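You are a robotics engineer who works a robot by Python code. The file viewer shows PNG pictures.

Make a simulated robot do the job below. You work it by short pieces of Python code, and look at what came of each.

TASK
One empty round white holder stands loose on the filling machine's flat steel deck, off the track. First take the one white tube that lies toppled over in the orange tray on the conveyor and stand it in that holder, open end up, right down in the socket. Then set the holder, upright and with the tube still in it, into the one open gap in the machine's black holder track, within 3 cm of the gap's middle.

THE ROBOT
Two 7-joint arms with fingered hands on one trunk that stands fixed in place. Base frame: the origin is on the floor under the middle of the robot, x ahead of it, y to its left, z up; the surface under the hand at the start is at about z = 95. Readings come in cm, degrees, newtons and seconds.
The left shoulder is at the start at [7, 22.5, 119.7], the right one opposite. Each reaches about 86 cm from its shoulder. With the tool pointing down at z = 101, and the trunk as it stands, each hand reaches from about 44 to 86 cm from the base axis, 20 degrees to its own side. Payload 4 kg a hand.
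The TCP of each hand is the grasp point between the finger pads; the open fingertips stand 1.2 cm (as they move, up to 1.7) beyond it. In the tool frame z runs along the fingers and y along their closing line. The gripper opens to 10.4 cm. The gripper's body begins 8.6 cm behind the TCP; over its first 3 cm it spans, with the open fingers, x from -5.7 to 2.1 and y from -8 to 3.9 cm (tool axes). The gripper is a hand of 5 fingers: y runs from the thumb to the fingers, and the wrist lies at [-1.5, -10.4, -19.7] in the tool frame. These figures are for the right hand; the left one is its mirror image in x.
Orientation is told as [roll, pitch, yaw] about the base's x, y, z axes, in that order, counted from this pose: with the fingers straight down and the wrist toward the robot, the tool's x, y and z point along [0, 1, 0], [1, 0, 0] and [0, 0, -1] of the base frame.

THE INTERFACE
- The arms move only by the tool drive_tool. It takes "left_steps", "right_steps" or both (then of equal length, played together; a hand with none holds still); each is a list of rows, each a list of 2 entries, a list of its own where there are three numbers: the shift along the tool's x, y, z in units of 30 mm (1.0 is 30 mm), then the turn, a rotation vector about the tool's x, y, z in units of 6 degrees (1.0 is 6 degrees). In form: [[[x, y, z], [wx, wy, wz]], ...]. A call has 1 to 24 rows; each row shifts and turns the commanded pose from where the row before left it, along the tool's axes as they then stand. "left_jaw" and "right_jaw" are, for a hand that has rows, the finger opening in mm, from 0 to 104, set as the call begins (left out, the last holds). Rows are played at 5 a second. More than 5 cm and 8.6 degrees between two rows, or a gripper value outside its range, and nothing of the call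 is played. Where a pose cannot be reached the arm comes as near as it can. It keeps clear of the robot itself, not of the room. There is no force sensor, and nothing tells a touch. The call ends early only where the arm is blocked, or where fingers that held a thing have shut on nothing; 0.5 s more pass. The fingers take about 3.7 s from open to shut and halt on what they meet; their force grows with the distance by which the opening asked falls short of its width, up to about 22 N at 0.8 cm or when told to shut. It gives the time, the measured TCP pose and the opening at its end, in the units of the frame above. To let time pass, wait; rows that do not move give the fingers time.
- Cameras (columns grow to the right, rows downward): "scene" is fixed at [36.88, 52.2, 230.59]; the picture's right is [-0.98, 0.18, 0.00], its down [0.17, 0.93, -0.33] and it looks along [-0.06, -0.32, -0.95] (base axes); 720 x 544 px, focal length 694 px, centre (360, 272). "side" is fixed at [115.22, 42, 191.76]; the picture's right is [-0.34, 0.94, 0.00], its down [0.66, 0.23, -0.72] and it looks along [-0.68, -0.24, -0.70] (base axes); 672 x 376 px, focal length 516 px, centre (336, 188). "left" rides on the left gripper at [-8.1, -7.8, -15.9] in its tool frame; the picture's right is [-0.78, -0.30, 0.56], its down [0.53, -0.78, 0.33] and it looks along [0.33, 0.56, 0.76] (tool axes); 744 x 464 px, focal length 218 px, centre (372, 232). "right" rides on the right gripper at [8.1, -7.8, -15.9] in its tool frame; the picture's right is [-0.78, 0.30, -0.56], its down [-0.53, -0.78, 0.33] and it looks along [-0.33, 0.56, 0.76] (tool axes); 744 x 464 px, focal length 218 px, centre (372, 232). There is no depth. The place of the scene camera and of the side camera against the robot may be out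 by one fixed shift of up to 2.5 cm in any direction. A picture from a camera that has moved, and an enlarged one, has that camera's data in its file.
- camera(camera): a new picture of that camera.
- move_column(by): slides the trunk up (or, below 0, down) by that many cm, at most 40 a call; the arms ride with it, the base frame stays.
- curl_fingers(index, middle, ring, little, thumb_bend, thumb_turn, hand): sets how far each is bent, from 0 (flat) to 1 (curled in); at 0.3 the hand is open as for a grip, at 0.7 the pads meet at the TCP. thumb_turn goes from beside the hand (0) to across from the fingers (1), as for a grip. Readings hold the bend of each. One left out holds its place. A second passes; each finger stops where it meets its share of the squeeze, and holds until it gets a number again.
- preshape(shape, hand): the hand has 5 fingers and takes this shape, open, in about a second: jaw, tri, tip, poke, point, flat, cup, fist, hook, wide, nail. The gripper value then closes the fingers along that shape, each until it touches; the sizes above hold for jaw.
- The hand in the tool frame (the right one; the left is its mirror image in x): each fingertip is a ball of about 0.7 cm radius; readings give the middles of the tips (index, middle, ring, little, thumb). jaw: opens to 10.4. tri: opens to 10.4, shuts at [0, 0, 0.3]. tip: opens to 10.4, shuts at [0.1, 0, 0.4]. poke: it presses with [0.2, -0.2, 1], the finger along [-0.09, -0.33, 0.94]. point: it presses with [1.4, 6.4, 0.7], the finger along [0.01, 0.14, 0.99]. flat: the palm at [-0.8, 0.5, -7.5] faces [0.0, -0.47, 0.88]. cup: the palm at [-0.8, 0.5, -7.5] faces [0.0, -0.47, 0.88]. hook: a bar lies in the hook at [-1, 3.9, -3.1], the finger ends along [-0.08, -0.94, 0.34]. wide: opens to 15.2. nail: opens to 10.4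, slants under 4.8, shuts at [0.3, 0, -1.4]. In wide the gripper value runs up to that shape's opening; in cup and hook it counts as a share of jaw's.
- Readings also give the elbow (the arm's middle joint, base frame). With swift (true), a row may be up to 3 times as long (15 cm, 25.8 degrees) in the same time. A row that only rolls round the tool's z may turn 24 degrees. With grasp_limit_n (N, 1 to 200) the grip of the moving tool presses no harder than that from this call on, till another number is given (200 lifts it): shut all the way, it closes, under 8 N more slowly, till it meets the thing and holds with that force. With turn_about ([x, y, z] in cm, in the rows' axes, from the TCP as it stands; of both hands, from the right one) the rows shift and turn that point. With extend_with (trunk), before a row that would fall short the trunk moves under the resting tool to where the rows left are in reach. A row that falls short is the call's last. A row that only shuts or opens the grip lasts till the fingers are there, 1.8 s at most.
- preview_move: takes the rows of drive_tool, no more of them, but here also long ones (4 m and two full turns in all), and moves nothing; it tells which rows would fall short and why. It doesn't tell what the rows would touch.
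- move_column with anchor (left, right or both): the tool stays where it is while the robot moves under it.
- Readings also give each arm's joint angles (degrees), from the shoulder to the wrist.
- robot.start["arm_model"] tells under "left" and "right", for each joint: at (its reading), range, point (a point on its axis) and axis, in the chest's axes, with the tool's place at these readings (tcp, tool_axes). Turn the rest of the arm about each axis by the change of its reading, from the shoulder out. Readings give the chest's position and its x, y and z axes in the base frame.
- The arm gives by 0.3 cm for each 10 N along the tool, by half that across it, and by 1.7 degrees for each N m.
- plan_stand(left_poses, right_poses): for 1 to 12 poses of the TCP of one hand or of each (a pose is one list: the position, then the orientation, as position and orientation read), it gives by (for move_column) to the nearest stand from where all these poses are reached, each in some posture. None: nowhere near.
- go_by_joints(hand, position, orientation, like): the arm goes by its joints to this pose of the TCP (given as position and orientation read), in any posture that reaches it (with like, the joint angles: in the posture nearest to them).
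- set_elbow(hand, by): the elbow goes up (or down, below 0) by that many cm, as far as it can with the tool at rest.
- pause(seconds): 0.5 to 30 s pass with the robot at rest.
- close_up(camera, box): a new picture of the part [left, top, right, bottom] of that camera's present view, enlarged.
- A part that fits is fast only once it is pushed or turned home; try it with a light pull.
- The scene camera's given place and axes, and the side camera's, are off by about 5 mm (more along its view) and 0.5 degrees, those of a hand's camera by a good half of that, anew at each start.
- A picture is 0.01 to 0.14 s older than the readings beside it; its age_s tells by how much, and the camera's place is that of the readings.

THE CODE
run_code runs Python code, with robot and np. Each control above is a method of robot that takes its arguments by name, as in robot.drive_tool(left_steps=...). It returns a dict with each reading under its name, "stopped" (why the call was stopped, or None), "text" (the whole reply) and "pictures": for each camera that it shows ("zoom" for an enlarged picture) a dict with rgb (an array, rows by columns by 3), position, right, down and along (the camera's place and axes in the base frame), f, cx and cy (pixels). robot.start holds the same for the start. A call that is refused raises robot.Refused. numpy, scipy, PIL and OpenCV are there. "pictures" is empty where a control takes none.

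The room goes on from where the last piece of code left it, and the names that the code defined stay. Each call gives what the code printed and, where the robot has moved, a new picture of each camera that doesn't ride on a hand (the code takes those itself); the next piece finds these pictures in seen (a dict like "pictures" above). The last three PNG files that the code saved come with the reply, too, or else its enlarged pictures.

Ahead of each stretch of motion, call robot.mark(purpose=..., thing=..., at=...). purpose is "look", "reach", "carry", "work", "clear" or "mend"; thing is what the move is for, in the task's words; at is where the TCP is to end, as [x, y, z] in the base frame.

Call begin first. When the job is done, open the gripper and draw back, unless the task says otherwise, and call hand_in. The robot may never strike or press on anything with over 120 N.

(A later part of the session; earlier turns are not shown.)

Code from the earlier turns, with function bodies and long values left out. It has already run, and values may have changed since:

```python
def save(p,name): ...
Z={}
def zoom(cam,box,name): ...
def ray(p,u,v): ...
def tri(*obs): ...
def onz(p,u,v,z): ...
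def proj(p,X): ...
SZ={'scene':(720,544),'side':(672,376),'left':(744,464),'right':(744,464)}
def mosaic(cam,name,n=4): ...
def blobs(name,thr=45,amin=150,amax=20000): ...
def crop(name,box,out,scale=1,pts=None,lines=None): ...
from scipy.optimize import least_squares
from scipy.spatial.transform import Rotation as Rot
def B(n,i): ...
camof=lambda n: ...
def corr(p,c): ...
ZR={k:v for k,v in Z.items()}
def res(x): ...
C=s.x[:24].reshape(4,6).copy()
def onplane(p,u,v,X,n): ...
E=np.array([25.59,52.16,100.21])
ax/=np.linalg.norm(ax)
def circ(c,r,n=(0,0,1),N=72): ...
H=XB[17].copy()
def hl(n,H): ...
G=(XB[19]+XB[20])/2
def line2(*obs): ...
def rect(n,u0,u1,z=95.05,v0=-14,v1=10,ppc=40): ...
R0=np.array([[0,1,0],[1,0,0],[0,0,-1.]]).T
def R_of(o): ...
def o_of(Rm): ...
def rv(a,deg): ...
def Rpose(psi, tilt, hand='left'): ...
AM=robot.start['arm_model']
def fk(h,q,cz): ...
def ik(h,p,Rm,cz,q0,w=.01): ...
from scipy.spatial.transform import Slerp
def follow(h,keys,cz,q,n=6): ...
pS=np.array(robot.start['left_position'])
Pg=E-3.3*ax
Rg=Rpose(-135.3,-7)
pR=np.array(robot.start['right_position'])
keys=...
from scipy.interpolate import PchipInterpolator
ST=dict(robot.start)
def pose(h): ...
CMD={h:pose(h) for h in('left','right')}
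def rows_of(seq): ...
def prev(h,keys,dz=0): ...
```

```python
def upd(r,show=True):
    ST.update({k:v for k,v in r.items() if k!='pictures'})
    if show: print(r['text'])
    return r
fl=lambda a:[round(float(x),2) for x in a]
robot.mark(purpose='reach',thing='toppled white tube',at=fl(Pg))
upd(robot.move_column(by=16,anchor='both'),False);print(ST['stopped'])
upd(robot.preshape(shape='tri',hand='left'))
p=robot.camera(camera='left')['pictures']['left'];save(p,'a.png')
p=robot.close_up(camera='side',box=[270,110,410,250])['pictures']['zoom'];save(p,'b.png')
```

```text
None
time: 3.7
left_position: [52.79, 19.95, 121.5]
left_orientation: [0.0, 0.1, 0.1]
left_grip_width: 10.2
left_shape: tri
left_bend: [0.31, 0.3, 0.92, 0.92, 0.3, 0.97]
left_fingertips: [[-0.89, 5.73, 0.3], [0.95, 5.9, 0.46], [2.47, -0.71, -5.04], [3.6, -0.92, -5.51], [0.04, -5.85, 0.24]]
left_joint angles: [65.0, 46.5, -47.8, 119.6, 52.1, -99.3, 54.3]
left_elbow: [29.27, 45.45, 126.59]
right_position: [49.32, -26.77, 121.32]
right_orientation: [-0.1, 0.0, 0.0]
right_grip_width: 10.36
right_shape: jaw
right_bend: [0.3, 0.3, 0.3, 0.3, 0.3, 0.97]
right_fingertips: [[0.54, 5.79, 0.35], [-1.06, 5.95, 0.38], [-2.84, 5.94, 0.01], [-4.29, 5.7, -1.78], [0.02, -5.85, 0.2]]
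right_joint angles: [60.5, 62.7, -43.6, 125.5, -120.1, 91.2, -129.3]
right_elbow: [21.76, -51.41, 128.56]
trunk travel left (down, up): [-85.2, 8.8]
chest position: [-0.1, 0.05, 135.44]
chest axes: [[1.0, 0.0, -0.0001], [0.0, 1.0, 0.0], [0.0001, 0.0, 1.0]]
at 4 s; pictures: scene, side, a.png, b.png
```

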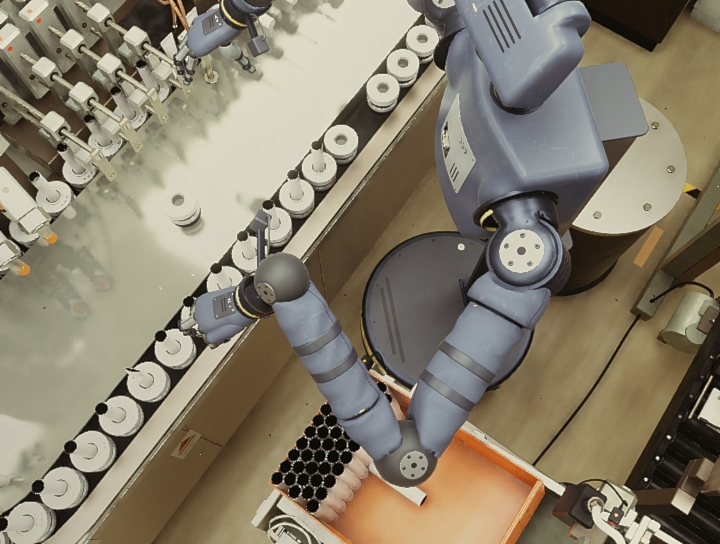

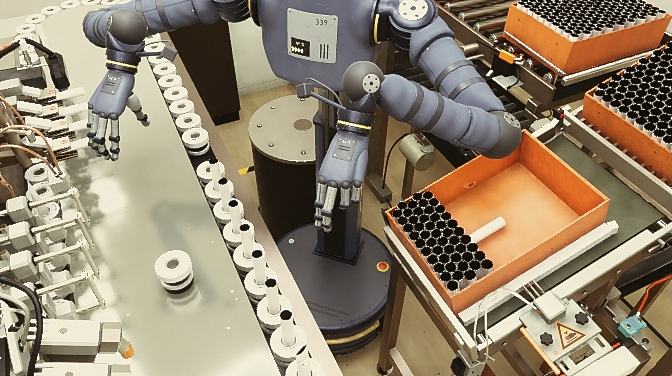

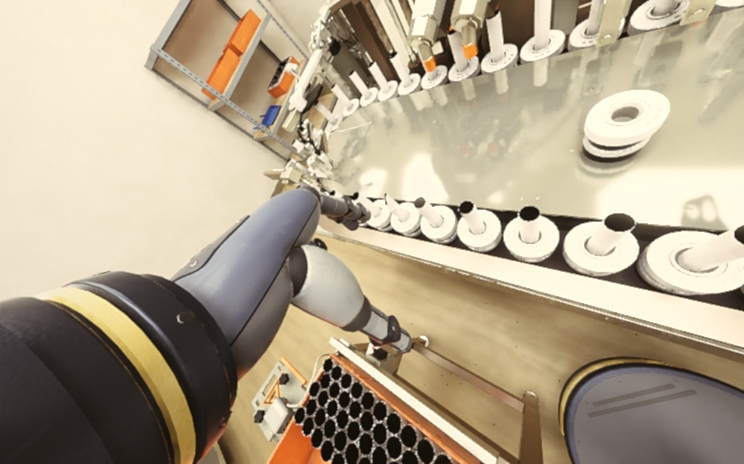

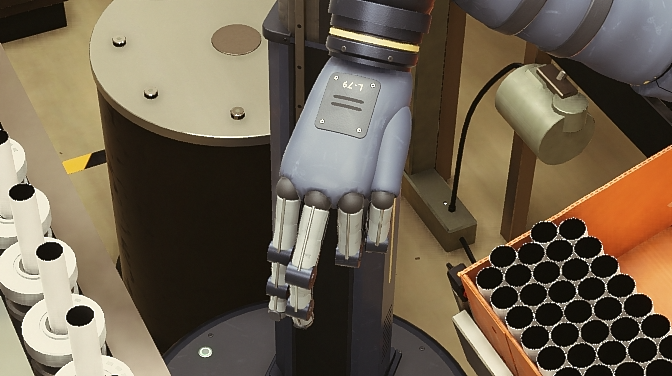

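```python
from scipy.spatial.transform import RotationSpline
def path(start,keys,n=None,vmax=3.5,wmax=7.5,ease=.2,rs=.4):
    K=[start]+[(np.array(p,float),Rm) for p,Rm in keys]
    d=[max(np.linalg.norm(b[0]-a[0])/vmax,np.degrees(Rot.from_matrix(a[1].T@b[1]).magnitude())/wmax,1e-3) for a,b in zip(K[:-1],K[1:])]
    s=np.r_[0,np.cumsum(d)]
    if n is None: n=int(min(24,max(1,np.ceil(s[-1]/(1-ease)))))
    tt=np.linspace(0,1,1001);v=np.minimum(1,np.minimum(tt,1-tt)/ease+.05);S=np.cumsum(v);S=(S-S[0])/(S[-1]-S[0])
    q=np.clip(np.interp(np.linspace(0,1,n+1),tt,S)*s[-1],0,s[-1])
    Pp=PchipInterpolator(s,np.array([k[0] for k in K]))(q)
    Rr=Slerp(s,Rot.from_matrix([k[1] for k in K]))(q).as_matrix()
    return list(zip(Pp,Rr))
def chk(seq):
    r=np.array(rows_of(seq));print(len(r),'rows, max',np.linalg.norm(r[:,0],axis=1).max()*3,np.linalg.norm(r[:,1],axis=1).max()*6)
def brief(h):
    print('t',ST['time'],'stopped',ST['stopped'],{k[len(h)+1:]:v for k,v in ST.items() if k.startswith(h+'_')},'chest',ST['chest position'])
def go(h,keys,jaw=None,extra={},**kw):
    seq=path(pose(h),keys,**kw);chk(seq);rows=rows_of(seq)
    t=robot.preview_move(**{h+'_steps':rows})['text']
    if 'every row is in reach' not in t: print(t);raise Exception('not in reach')
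    a={h+'_steps':rows,**extra}
    if jaw is not None:a[h+'_jaw']=jaw
    r=upd(robot.drive_tool(**a),False);brief(h)
    p,Rm=pose(h);print('err',p-seq[-1][0],np.degrees(Rot.from_matrix(Rm@seq[-1][1].T).as_rotvec()))
    return r
Rg=Rpose(-135.3,-4);print(Rg.T@ax)
Ppre=Pg-5.5*Rg[:,2]
go('left',[([38,41,117.5],Rpose(-85,-2)),(Pg-12*Rg[:,2]+[.5,-.5,0],Rpose(-128,-4)),(Ppre,Rg)],jaw=48,n=24)
p=robot.camera(camera='left')['pictures']['left'];save(p,'a.png')
```

```text
[-0.93  0.   -0.37]
24 rows, max 3.078955983019113 7.223427023037969
t 9.0 stopped None {'position': [27.43, 50.16, 104.66], 'orientation': [4.3, -0.2, -135.5], 'grip_width': 4.81, 'shape': 'tri', 'bend': [0.52, 0.52, 0.95, 0.96, 0.51, 1.0], 'fingertips': [[-0.94, 3.13, 0.36], [0.9, 3.09, 0.4], [2.51, -0.76, -5.49], [3.68, -0.87, -6.11], [0.01, -3.18, 0.29]], 'joint angles': [30.1, 96.5, -55.9, 95.3, 121.3, -90.2, -143.5], 'elbow': [6.81, 55.53, 138.03]} chest [-0.11, 0.07, 135.44]
err [-0.1  -0.04 -0.03] [-0.35 -0.07 -0.2 ]
at 9 s; pictures: scene, side, a.png
```

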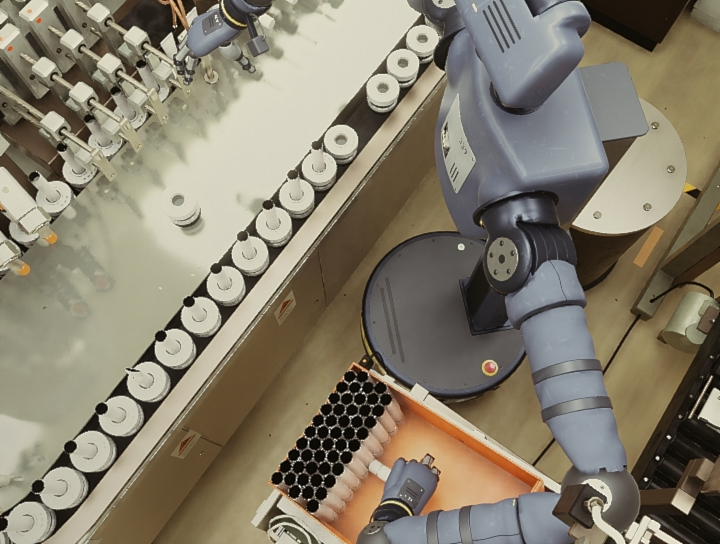

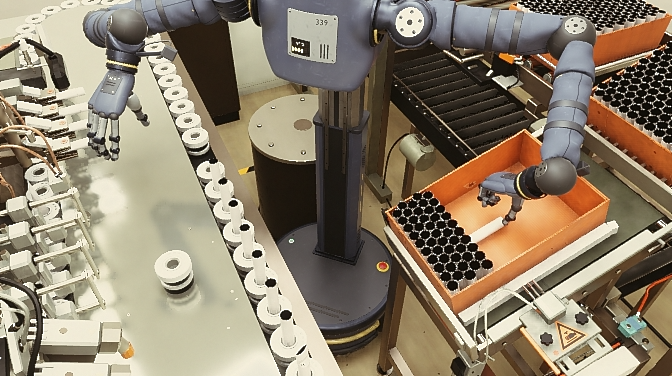

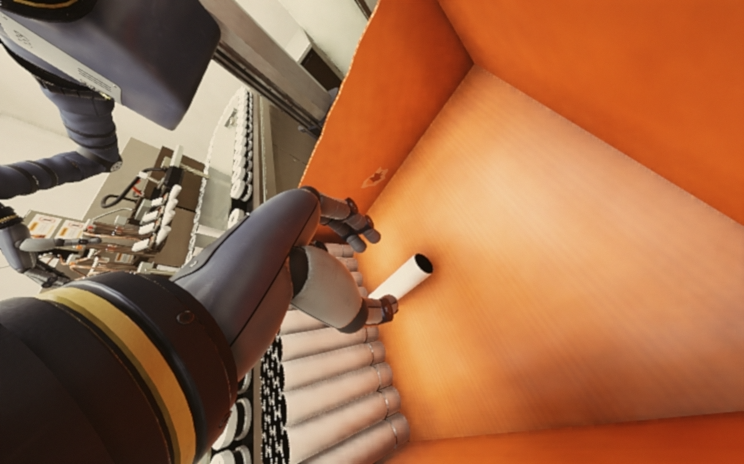

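```python
CT={'left':np.r_[R0.T@C[2,:3],R0.T@C[2,3:]],'right':np.r_[R0.T@C[3,:3],R0.T@C[3,3:]]}
def zc(cam,box,name):
    p=robot.close_up(camera=cam,box=[int(b) for b in box])['pictures']['zoom'] if box is not None else robot.camera(camera=cam)['pictures'][cam]
    p=dict(p);p['cam']=cam
    if cam in CT:
        Rm=pose(cam)[1];p['Rt']=Rm;c=np.r_[Rm@CT[cam][:3],Rm@CT[cam][3:]]
    else: c=C[0 if cam=='scene' else 1]
    ZR[name]=p;Z[name]=corr(p,c);return Z[name]
def zat(cam,X,k,name):
    p=zc(cam,None,'_tmp');u,v=proj(p,X);W,Hh=SZ[cam];w,h=W/k/2,Hh/k/2
    u=np.clip(u,w,W-w);v=np.clip(v,h,Hh-h)
    return zc(cam,[u-w,v-h,u+w,v+h],name)
def tubel(n,E,ax,L=11.5,r=1.19):
    c=Z[n]['position'];s=np.cross(ax,E-c);s/=np.linalg.norm(s)
    return [proj(n,circ(E,r,ax)),proj(n,circ(E-L*ax,r,ax))]+[proj(n,np.array([E+k*r*s,E-L*ax+k*r*s])) for k in(1,-1)]
def tipsl(n,h,idx=(0,1,4)):
    p,Rm=pose(h);T=p+np.array(ST[h+'_fingertips'])@Rm.T
    return [proj(n,circ(T[i],.7,T[i]-Z[n]['position'])) for i in idx]
def show(n,out,lines=None,s=1.5):
    h,w=Z[n]['rgb'].shape[:2];crop(n,[0,0,w,h],out,s,None,lines)
zat('left',Pg+[0,0,3],5,'l1');zat('side',Pg+[0,0,3],6,'d1');zat('scene',Pg,6,'s1')
for n,o in(('l1','a.png'),('d1','b.png'),('s1','c.png')): show(n,o,tubel(n,E,ax)+tipsl(n,'left'))
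```

```text
at 9 s; pictures: a.png, b.png, c.png
```

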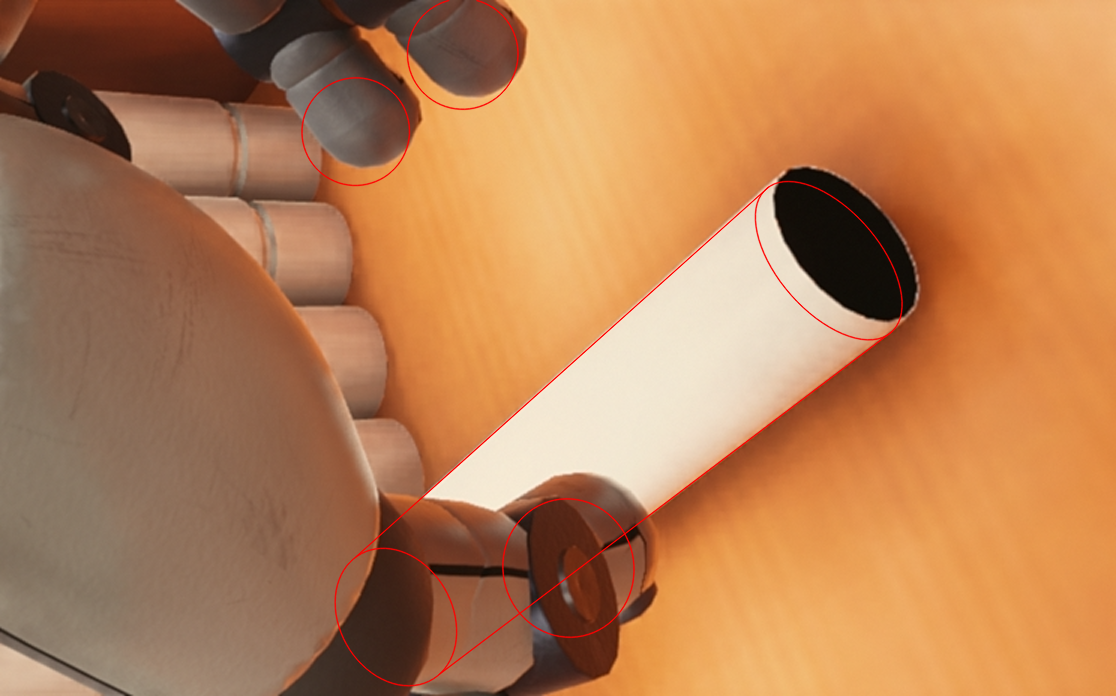

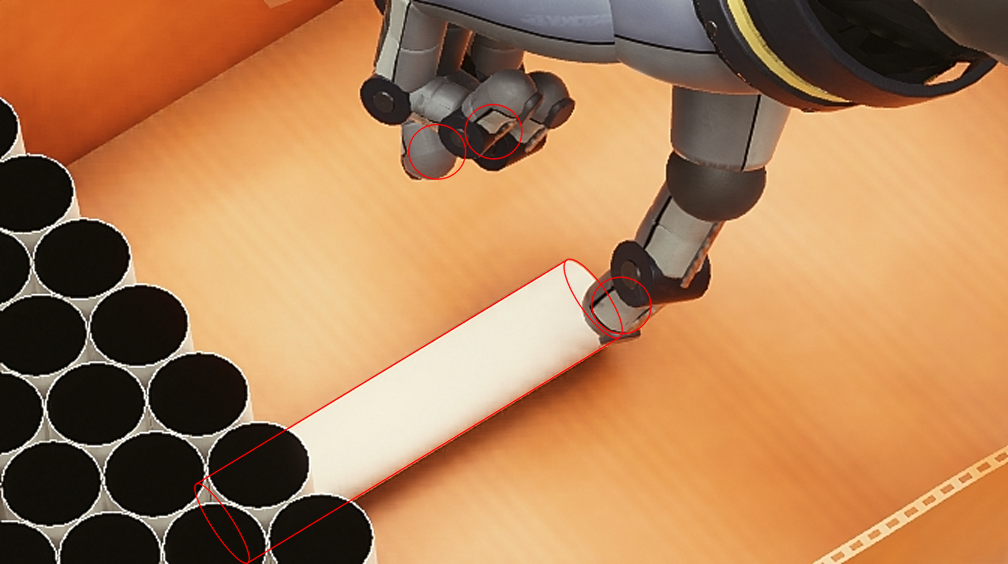

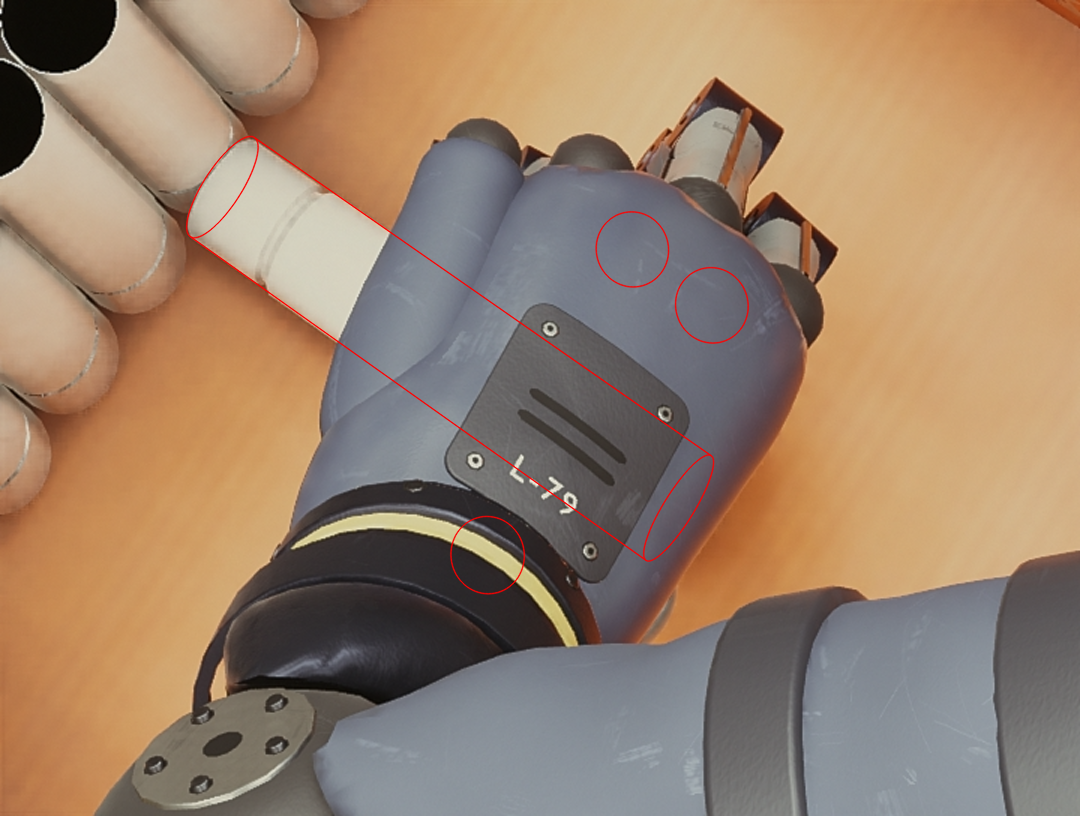

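```python
Rg=Rpose(-135.3,0)
Pgr=Pg+[0,0,.33]
robot.mark(purpose='reach',thing='toppled white tube',at=fl(Pgr))
go('left',[(Pgr,Rg)],jaw=40,n=6,ease=.3)
upd(robot.drive_tool(left_steps=[[[0,0,0],[0,0,0]]],left_jaw=0,grasp_limit_n=10),False);brief('left')
zat('left',Pg,5,'l2');zat('side',Pg+[0,0,1],6,'d2')
for n,o in(('l2','a.png'),('d2','b.png')): show(n,o,tubel(n,E,ax)+tipsl(n,'left'))
```

```text
6 rows, max 1.175408528104678 0.9847879318525817
t 10.4 stopped None {'position': [27.82, 49.81, 99.62], 'orientation': [-0.1, 0.0, -135.1], 'grip_width': 4.1, 'shape': 'tri', 'bend': [0.55, 0.55, 0.95, 0.96, 0.55, 1.0], 'fingertips': [[-0.93, 2.72, 0.33], [0.91, 2.65, 0.38], [2.51, -0.76, -5.49], [3.61, -0.74, -6.17], [-0.01, -2.81, 0.33]], 'joint angles': [28.1, 89.3, -56.6, 91.7, 114.7, -88.7, -139.5], 'elbow': [9.16, 55.49, 134.44]} chest [-0.09, 0.08, 135.45]
err [ 0.02 -0.12  0.08] [0.07 0.07 0.2 ]
t 12.5 stopped None {'position': [27.82, 49.82, 99.67], 'orientation': [-0.1, 0.1, -135.0], 'grip_width': 1.95, 'shape': 'tri', 'bend': [0.64, 0.64, 0.98, 0.99, 0.62, 1.0], 'fingertips': [[-0.93, 1.55, 0.38], [0.95, 1.6, 0.25], [2.49, -0.68, -5.97], [3.61, -0.71, -6.61], [-0.01, -1.8, 0.23]], 'joint angles': [28.1, 89.3, -56.6, 91.8, 114.7, -88.6, -139.5], 'elbow': [8.88, 55.68, 134.2]} chest [-0.11, 0.06, 135.45]
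at 13 s; pictures: scene, side, a.png, b.png
```

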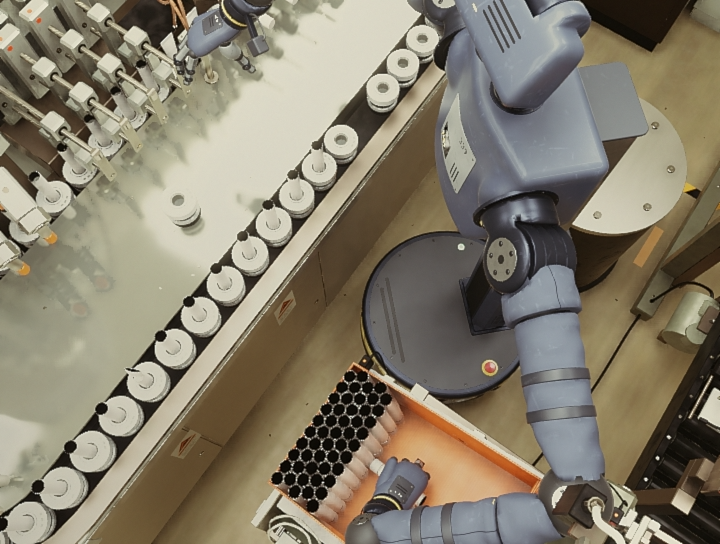

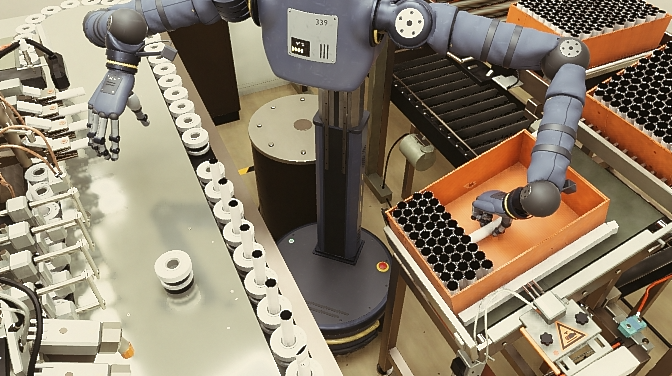

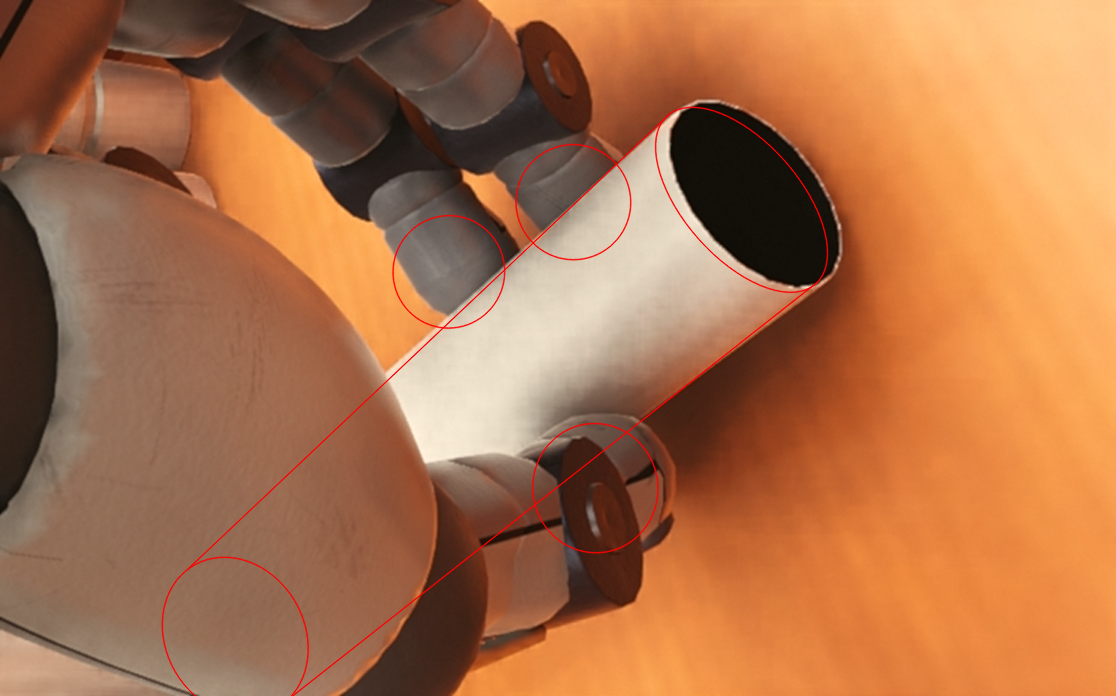

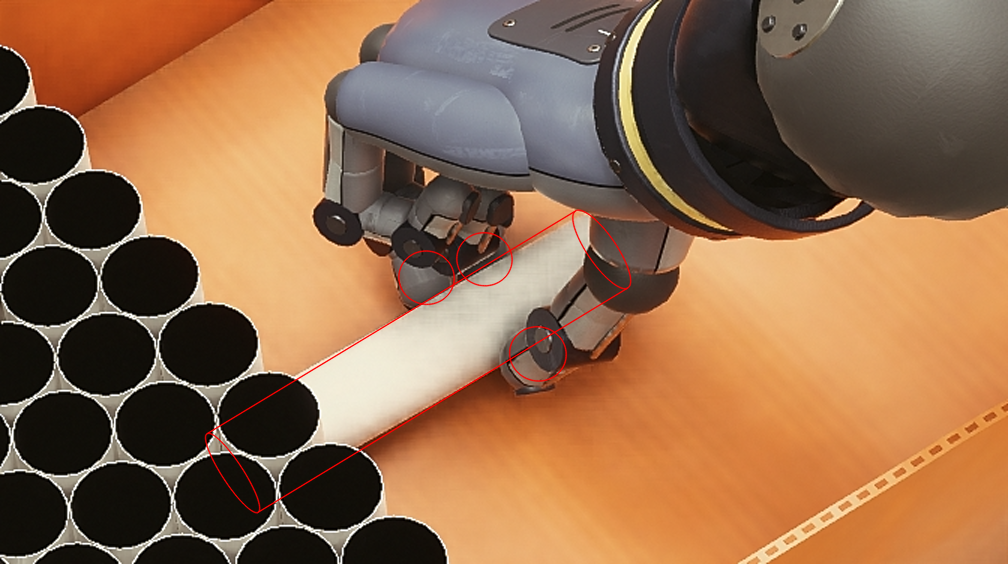

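```python
robot.mark(purpose='carry',thing='white tube',at=fl(H+[0,0,5.9]))
go('left',[(Pgr+[-.3,.3,4],Rg),(Pgr+[1.0,-1.0,14.5],Rpose(-122,4))],n=8,ease=.3)
p,Rm=pose('left')
Et=Rg.T@(E-Pgr);at=Rg.T@ax
zat('left',p,5,'l2');zat('side',p+Rm@(Et-5*at),5,'d2');zat('scene',p+Rm@(Et-5*at),6,'s2')
for n,o in(('l2','a.png'),('d2','b.png'),('s2','c.png')): show(n,o,tubel(n,p+Rm@Et,Rm@at)+tipsl(n,'left'))
```

```text
8 rows, max 2.4833289821904296 3.2509963794707915
t 14.5 stopped None {'position': [28.96, 48.97, 114.18], 'orientation': [-4.1, -0.1, -122.2], 'grip_width': 1.76, 'shape': 'tri', 'bend': [0.63, 0.64, 1.0, 1.0, 0.63, 1.0], 'fingertips': [[-0.93, 1.55, 0.38], [0.95, 1.6, 0.25], [2.45, -0.47, -6.58], [3.75, -0.61, -6.98], [-0.13, -1.8, 0.26]], 'joint angles': [35.3, 97.8, -44.8, 97.5, 125.4, -102.2, -118.3], 'elbow': [6.61, 55.53, 138.81]} chest [-0.1, 0.07, 135.44]
err [0.16 0.04 0.14] [-0.03  0.14 -0.2 ]
at 15 s; pictures: scene, side, a.png, b.png, c.png
```

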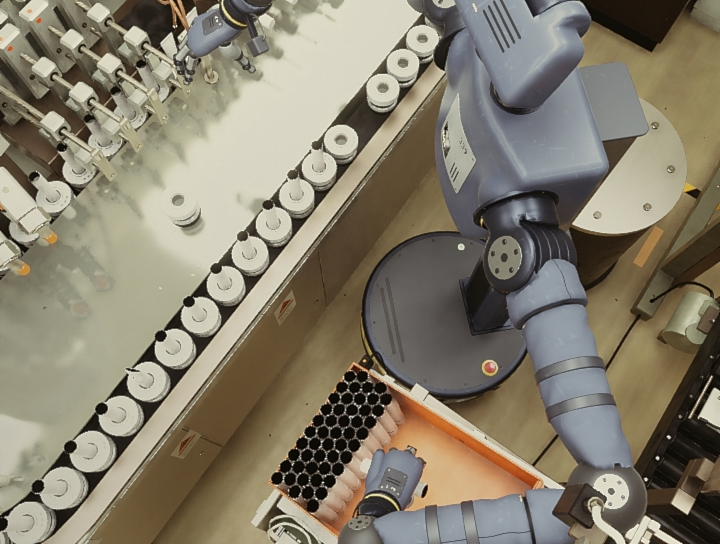

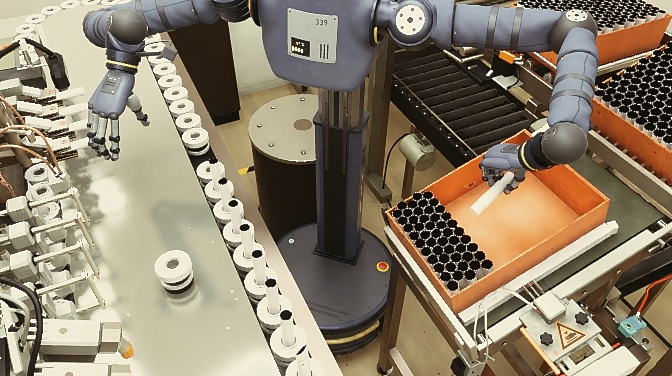

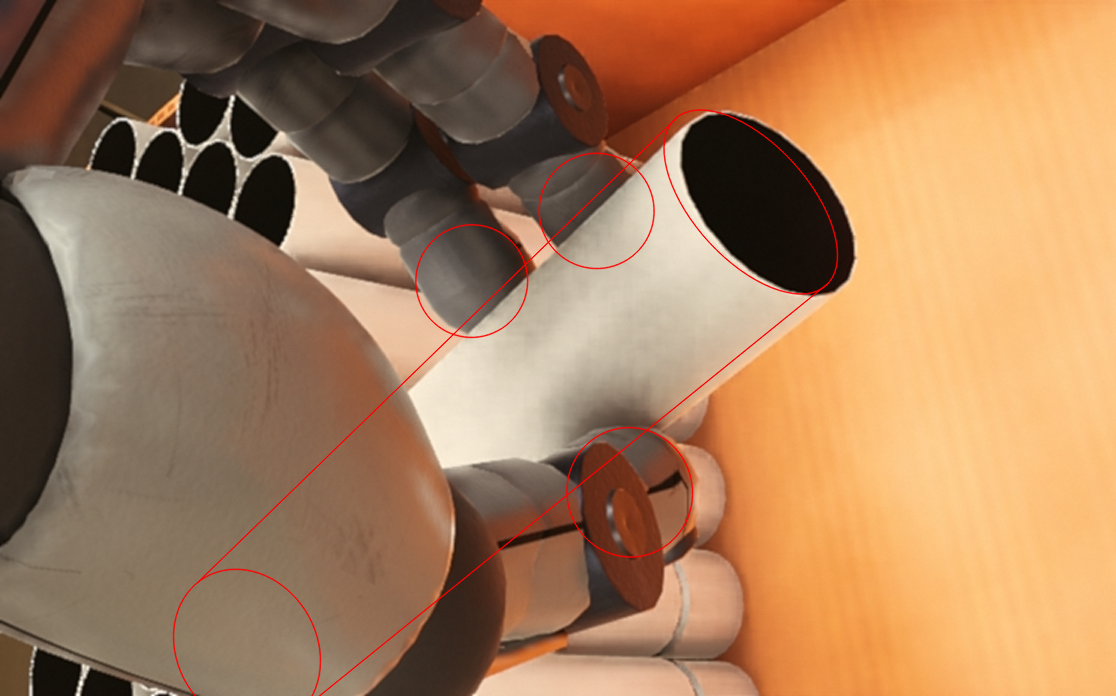

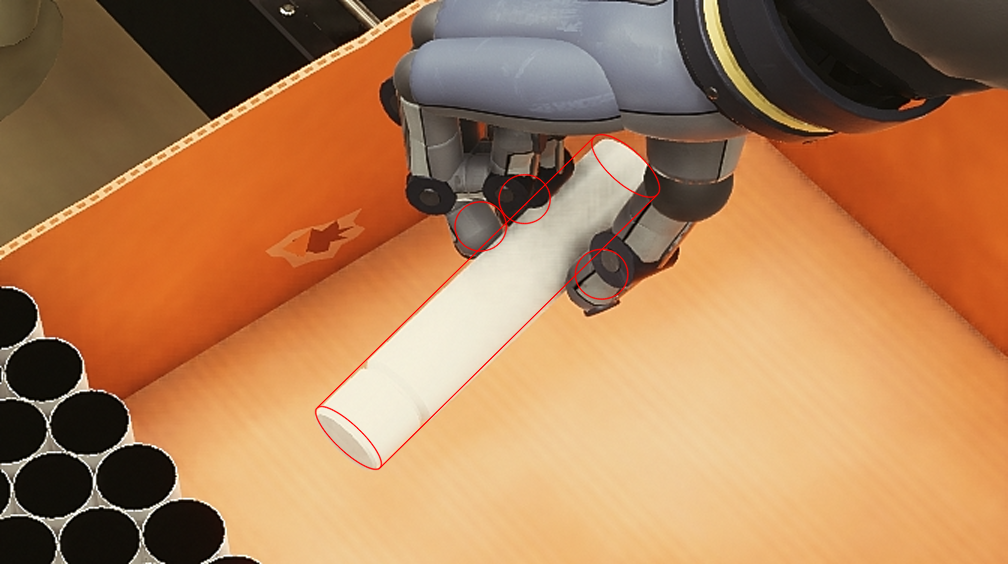

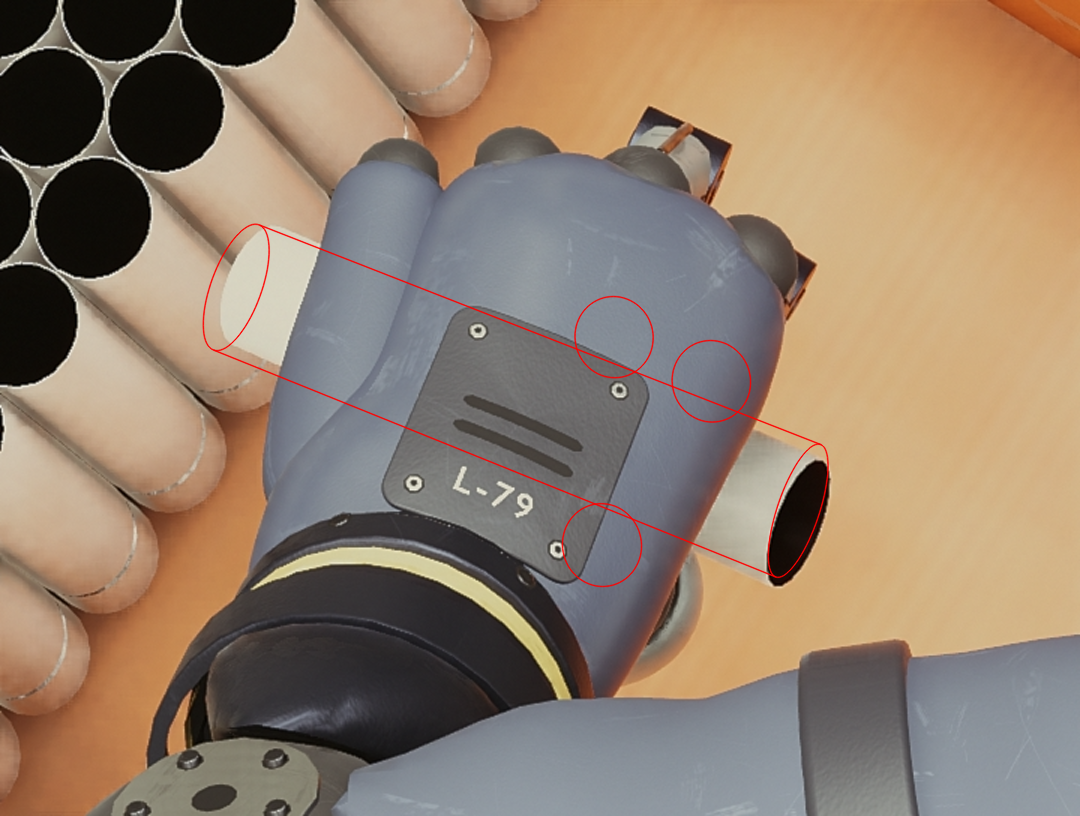

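```python
Ri=Rpose(-25,72.3);print(Ri@at)
Bt=Et-11.45*at+[0,-.1,0]
Ph=H+[0,0,1.5]-Ri@Bt;print(Ph)
keys=[([42,32,119],Rpose(-85,26)),([55.5,3,117],Rpose(-42,60)),(Ph+[-1,2,2.5],Rpose(-27,71)),(Ph,Ri)]
seq=path(pose('left'),keys,n=24,vmax=4.2,wmax=7.5,ease=.18);chk(seq)
q=np.array(ST['left_joint angles'])
for p,Rm in seq[::2]:
    q,e=ik('left',p,Rm,135.44,q);J=fk('left',q,135.44)[2]
    print(p.round(1),'bottom',(p+Rm@Bt).round(1),'elbow',J[3].round(0),'wrist',J[5].round(0),q.round(0))
go('left',keys,n=24,vmax=4.2,wmax=7.5,ease=.18)
def look_ins(tag,dz=4):
    p,Rm=pose('left')
    for cam,k,o in(('right',4,'a.png'),('side',4,'b.png'),('scene',6,'c.png')):
        n=cam+tag;zat(cam,H+[0,0,dz],k,n)
        show(n,o,tubel(n,p+Rm@(Bt+11.45*at),Rm@at,11.45)+[proj(n,circ(H,2.1))])
look_ins('3',6)
```

```text
[0. 0. 1.]
[ 63.31 -12.95 111.49]
24 rows, max 3.970791429793743 6.687207171312436
[ 29.   49.  114.2] bottom [ 35.4  45.  110.8] elbow [  6.  55. 139.] wrist [ 37.  56. 134.] [  35.   98.  -45.   98.  126. -102. -118.]
[ 30.2  47.6 114.8] bottom [ 36.7  44.1 111.2] elbow [  8.  56. 137.] wrist [ 38.  55. 134.] [  37.   94.  -42.   97.  125. -104. -110.]
[ 33.4  44.  116.5] bottom [ 40.1  41.5 112.2] elbow [ 11.  55. 133.] wrist [ 42.  52. 135.] [  43.   84.  -40.   95.  124. -109.  -90.]
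[ 37.5  38.7 118.2] bottom [ 44.   37.7 113.1] elbow [ 17.  54. 130.] wrist [ 47.  48. 136.] [  52.   73.  -41.   92.  123. -110.  -66.]
[ 41.3  33.1 119. ] bottom [ 47.2  33.4 113.2] elbow [ 21.  51. 128.] wrist [ 50.  44. 136.] [  58.   63.  -44.   89.  121. -107.  -47.]
[ 44.8  26.9 118.9] bottom [ 49.8  27.9 112.4] elbow [ 25.  49. 127.] wrist [ 54.  40. 134.] [  60.   55.  -46.   85.  122. -101.  -34.]
[ 48.   20.2 118.6] bottom [ 51.8  21.5 111.4] elbow [ 28.  46. 125.] wrist [ 56.  36. 132.] [ 60.  48. -48.  81. 122. -93. -22.]
[ 51.   13.1 118. ] bottom [ 53.7  14.6 110.3] elbow [ 30.  43. 123.] wrist [ 58.  31. 129.] [ 60.  41. -50.  78. 121. -83. -11.]
[ 54.1   6.1 117.3] bottom [ 55.5   7.4 109.3] elbow [ 32.  40. 122.] wrist [ 59.  26. 127.] [ 59.  34. -52.  76. 119. -72.  -1.]
[ 57.3  -0.7 116.6] bottom [ 57.9   0.1 108.4] elbow [ 34.  35. 121.] wrist [ 60.  20. 124.] [ 59.  26. -53.  71. 116. -62.   6.]
[ 60.7  -7.6 115.2] bottom [ 60.8  -7.3 107. ] elbow [ 35.  30. 119.] wrist [ 61.  14. 121.] [ 58.  16. -54.  62. 114. -52.   8.]
[ 62.7 -11.8 113.3] bottom [ 62.5 -11.9 105. ] elbow [ 35.  26. 119.] wrist [ 62.  10. 118.] [ 57.   9. -54.  54. 114. -47.   6.]
[ 63.3 -13.  111.5] bottom [ 63.1 -13.2 103.2] elbow [ 35.  24. 118.] wrist [ 62.   9. 116.] [ 56.   6. -53.  49. 115. -46.   2.]
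24 rows, max 3.970791429793743 6.687207171312436
t 19.7 stopped None {'position': [63.1, -12.9, 111.07], 'orientation': [-72.0, 0.0, -25.2], 'grip_width': 1.72, 'shape': 'tri', 'bend': [0.63, 0.64, 1.0, 1.0, 0.62, 1.0], 'fingertips': [[-0.88, 1.53, 0.57], [0.95, 1.6, 0.25], [2.45, -0.47, -6.58], [3.75, -0.61, -6.98], [0.03, -1.83, 0.3]], 'joint angles': [54.5, 5.2, -50.0, 49.5, 111.9, -46.8, 2.0], 'elbow': [34.45, 23.89, 117.6]} chest [-0.15, 0.04, 135.58]
err [-0.21  0.05 -0.42] [ 0.27 -0.13 -0.2 ]
at 20 s; pictures: scene, side, a.png, b.png, c.png
```

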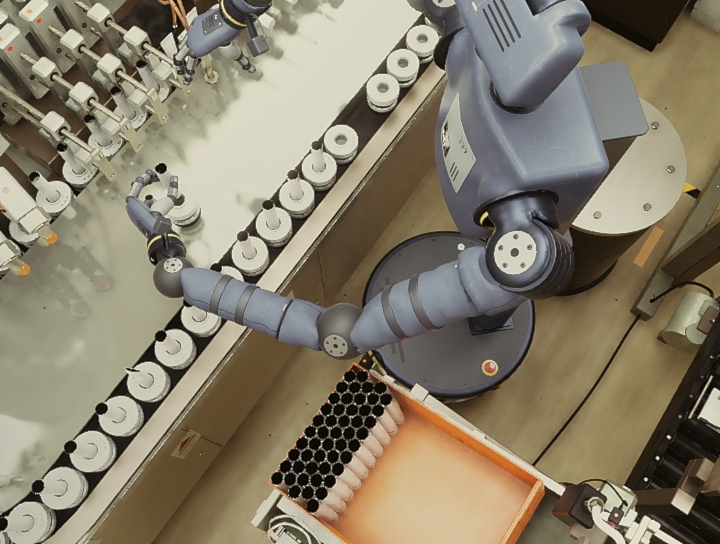

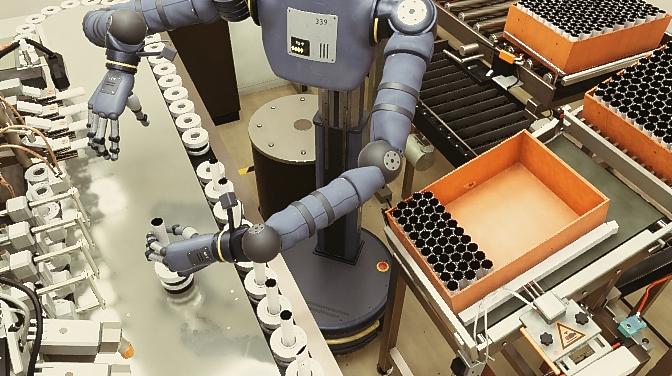

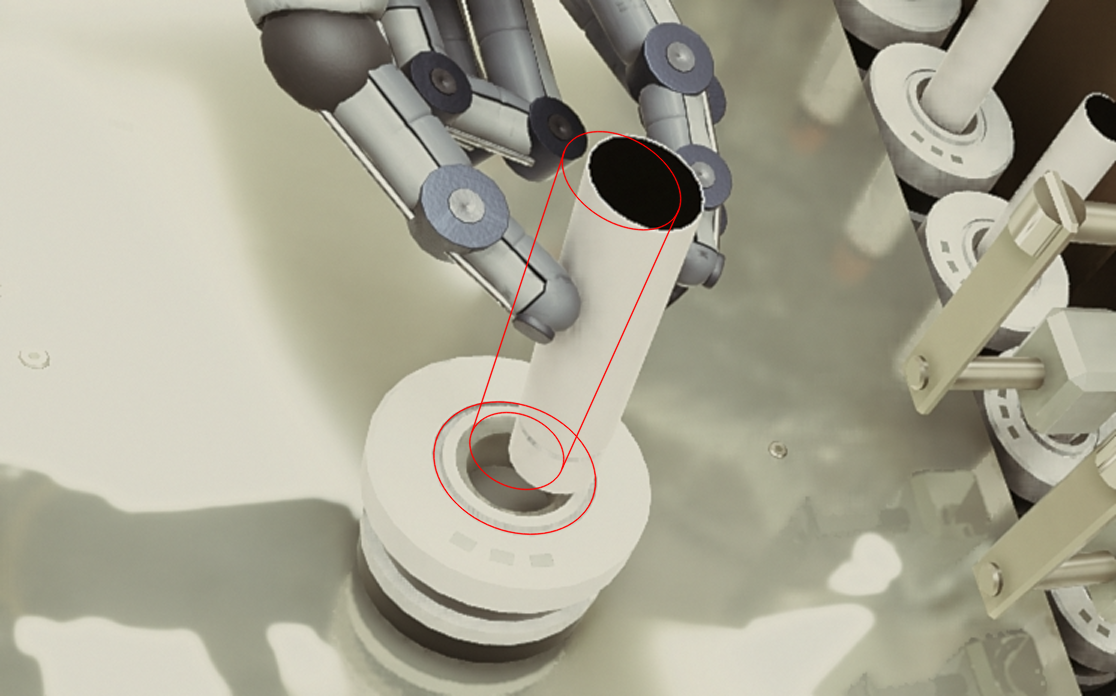

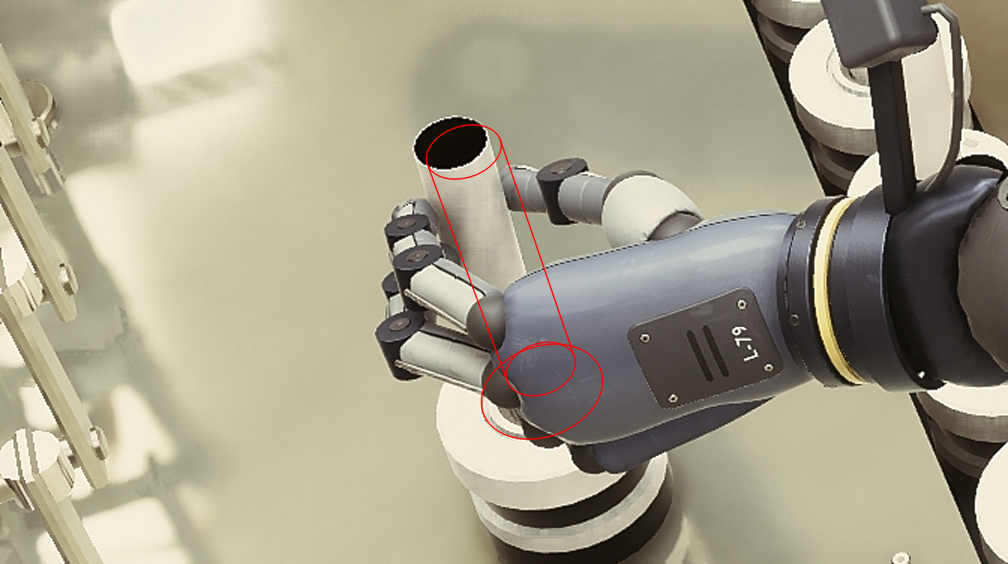

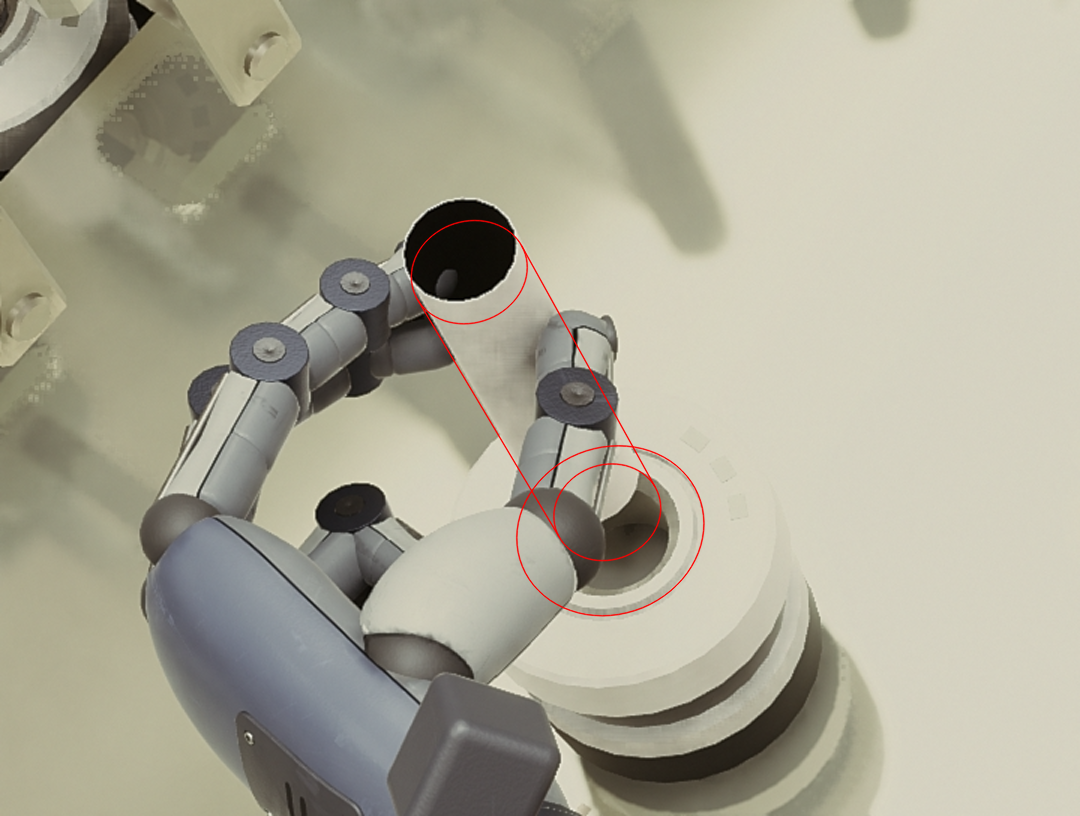

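```python
def topblob(n,X):
    b=blobs(n,60,300,60000);u=proj(n,X);b=min(b,key=lambda b:np.hypot(b[0]-u[0],b[1]-u[1]));return (n,b[0],b[1])
T0,e=tri(('right3',646/1.5,183/1.5),('side3',451/1.5,143/1.5),('scene3',460/1.5,249/1.5));print(T0,e)
T0,e=tri(*[topblob(n,T0) for n in('right3','side3','scene3')]);print(T0,e)
B0,e=tri(('right3',557/1.5,455/1.5),('scene3',585/1.5,476/1.5));print(B0,e,np.linalg.norm(T0-B0))
a0=(T0-B0)/np.linalg.norm(T0-B0);B0=T0-11.45*a0;print(a0*100,B0)
p,Rm=pose('left');print('in tool',Rm.T@a0,Rm.T@(T0-3.3*a0-p))
for cam,k,o in(('right',6,'a.png'),('left',3,'b.png'),('scene',8,'c.png')):
    n=cam+'4';zat(cam,H+[0,0,4 if cam!='left' else 7],k,n)
    show(n,o,tubel(n,T0,a0,11.45)+[proj(n,circ(H,2.1))])
```

```text
[ 62.93 -13.55 114.58] [0.02, 0.02, 0.02]
[ 62.93 -13.55 114.55] [0.02, 0.02, 0.03]
[ 63.28 -13.96 103.09] [0.03, 0.03] 11.472671877117373
[-3.05  3.57 99.89] [ 63.28 -13.96 103.11]
in tool [-0.94 -0.04 -0.33] [-0.4   0.26  0.63]
at 20 s; pictures: a.png, b.png, c.png
```

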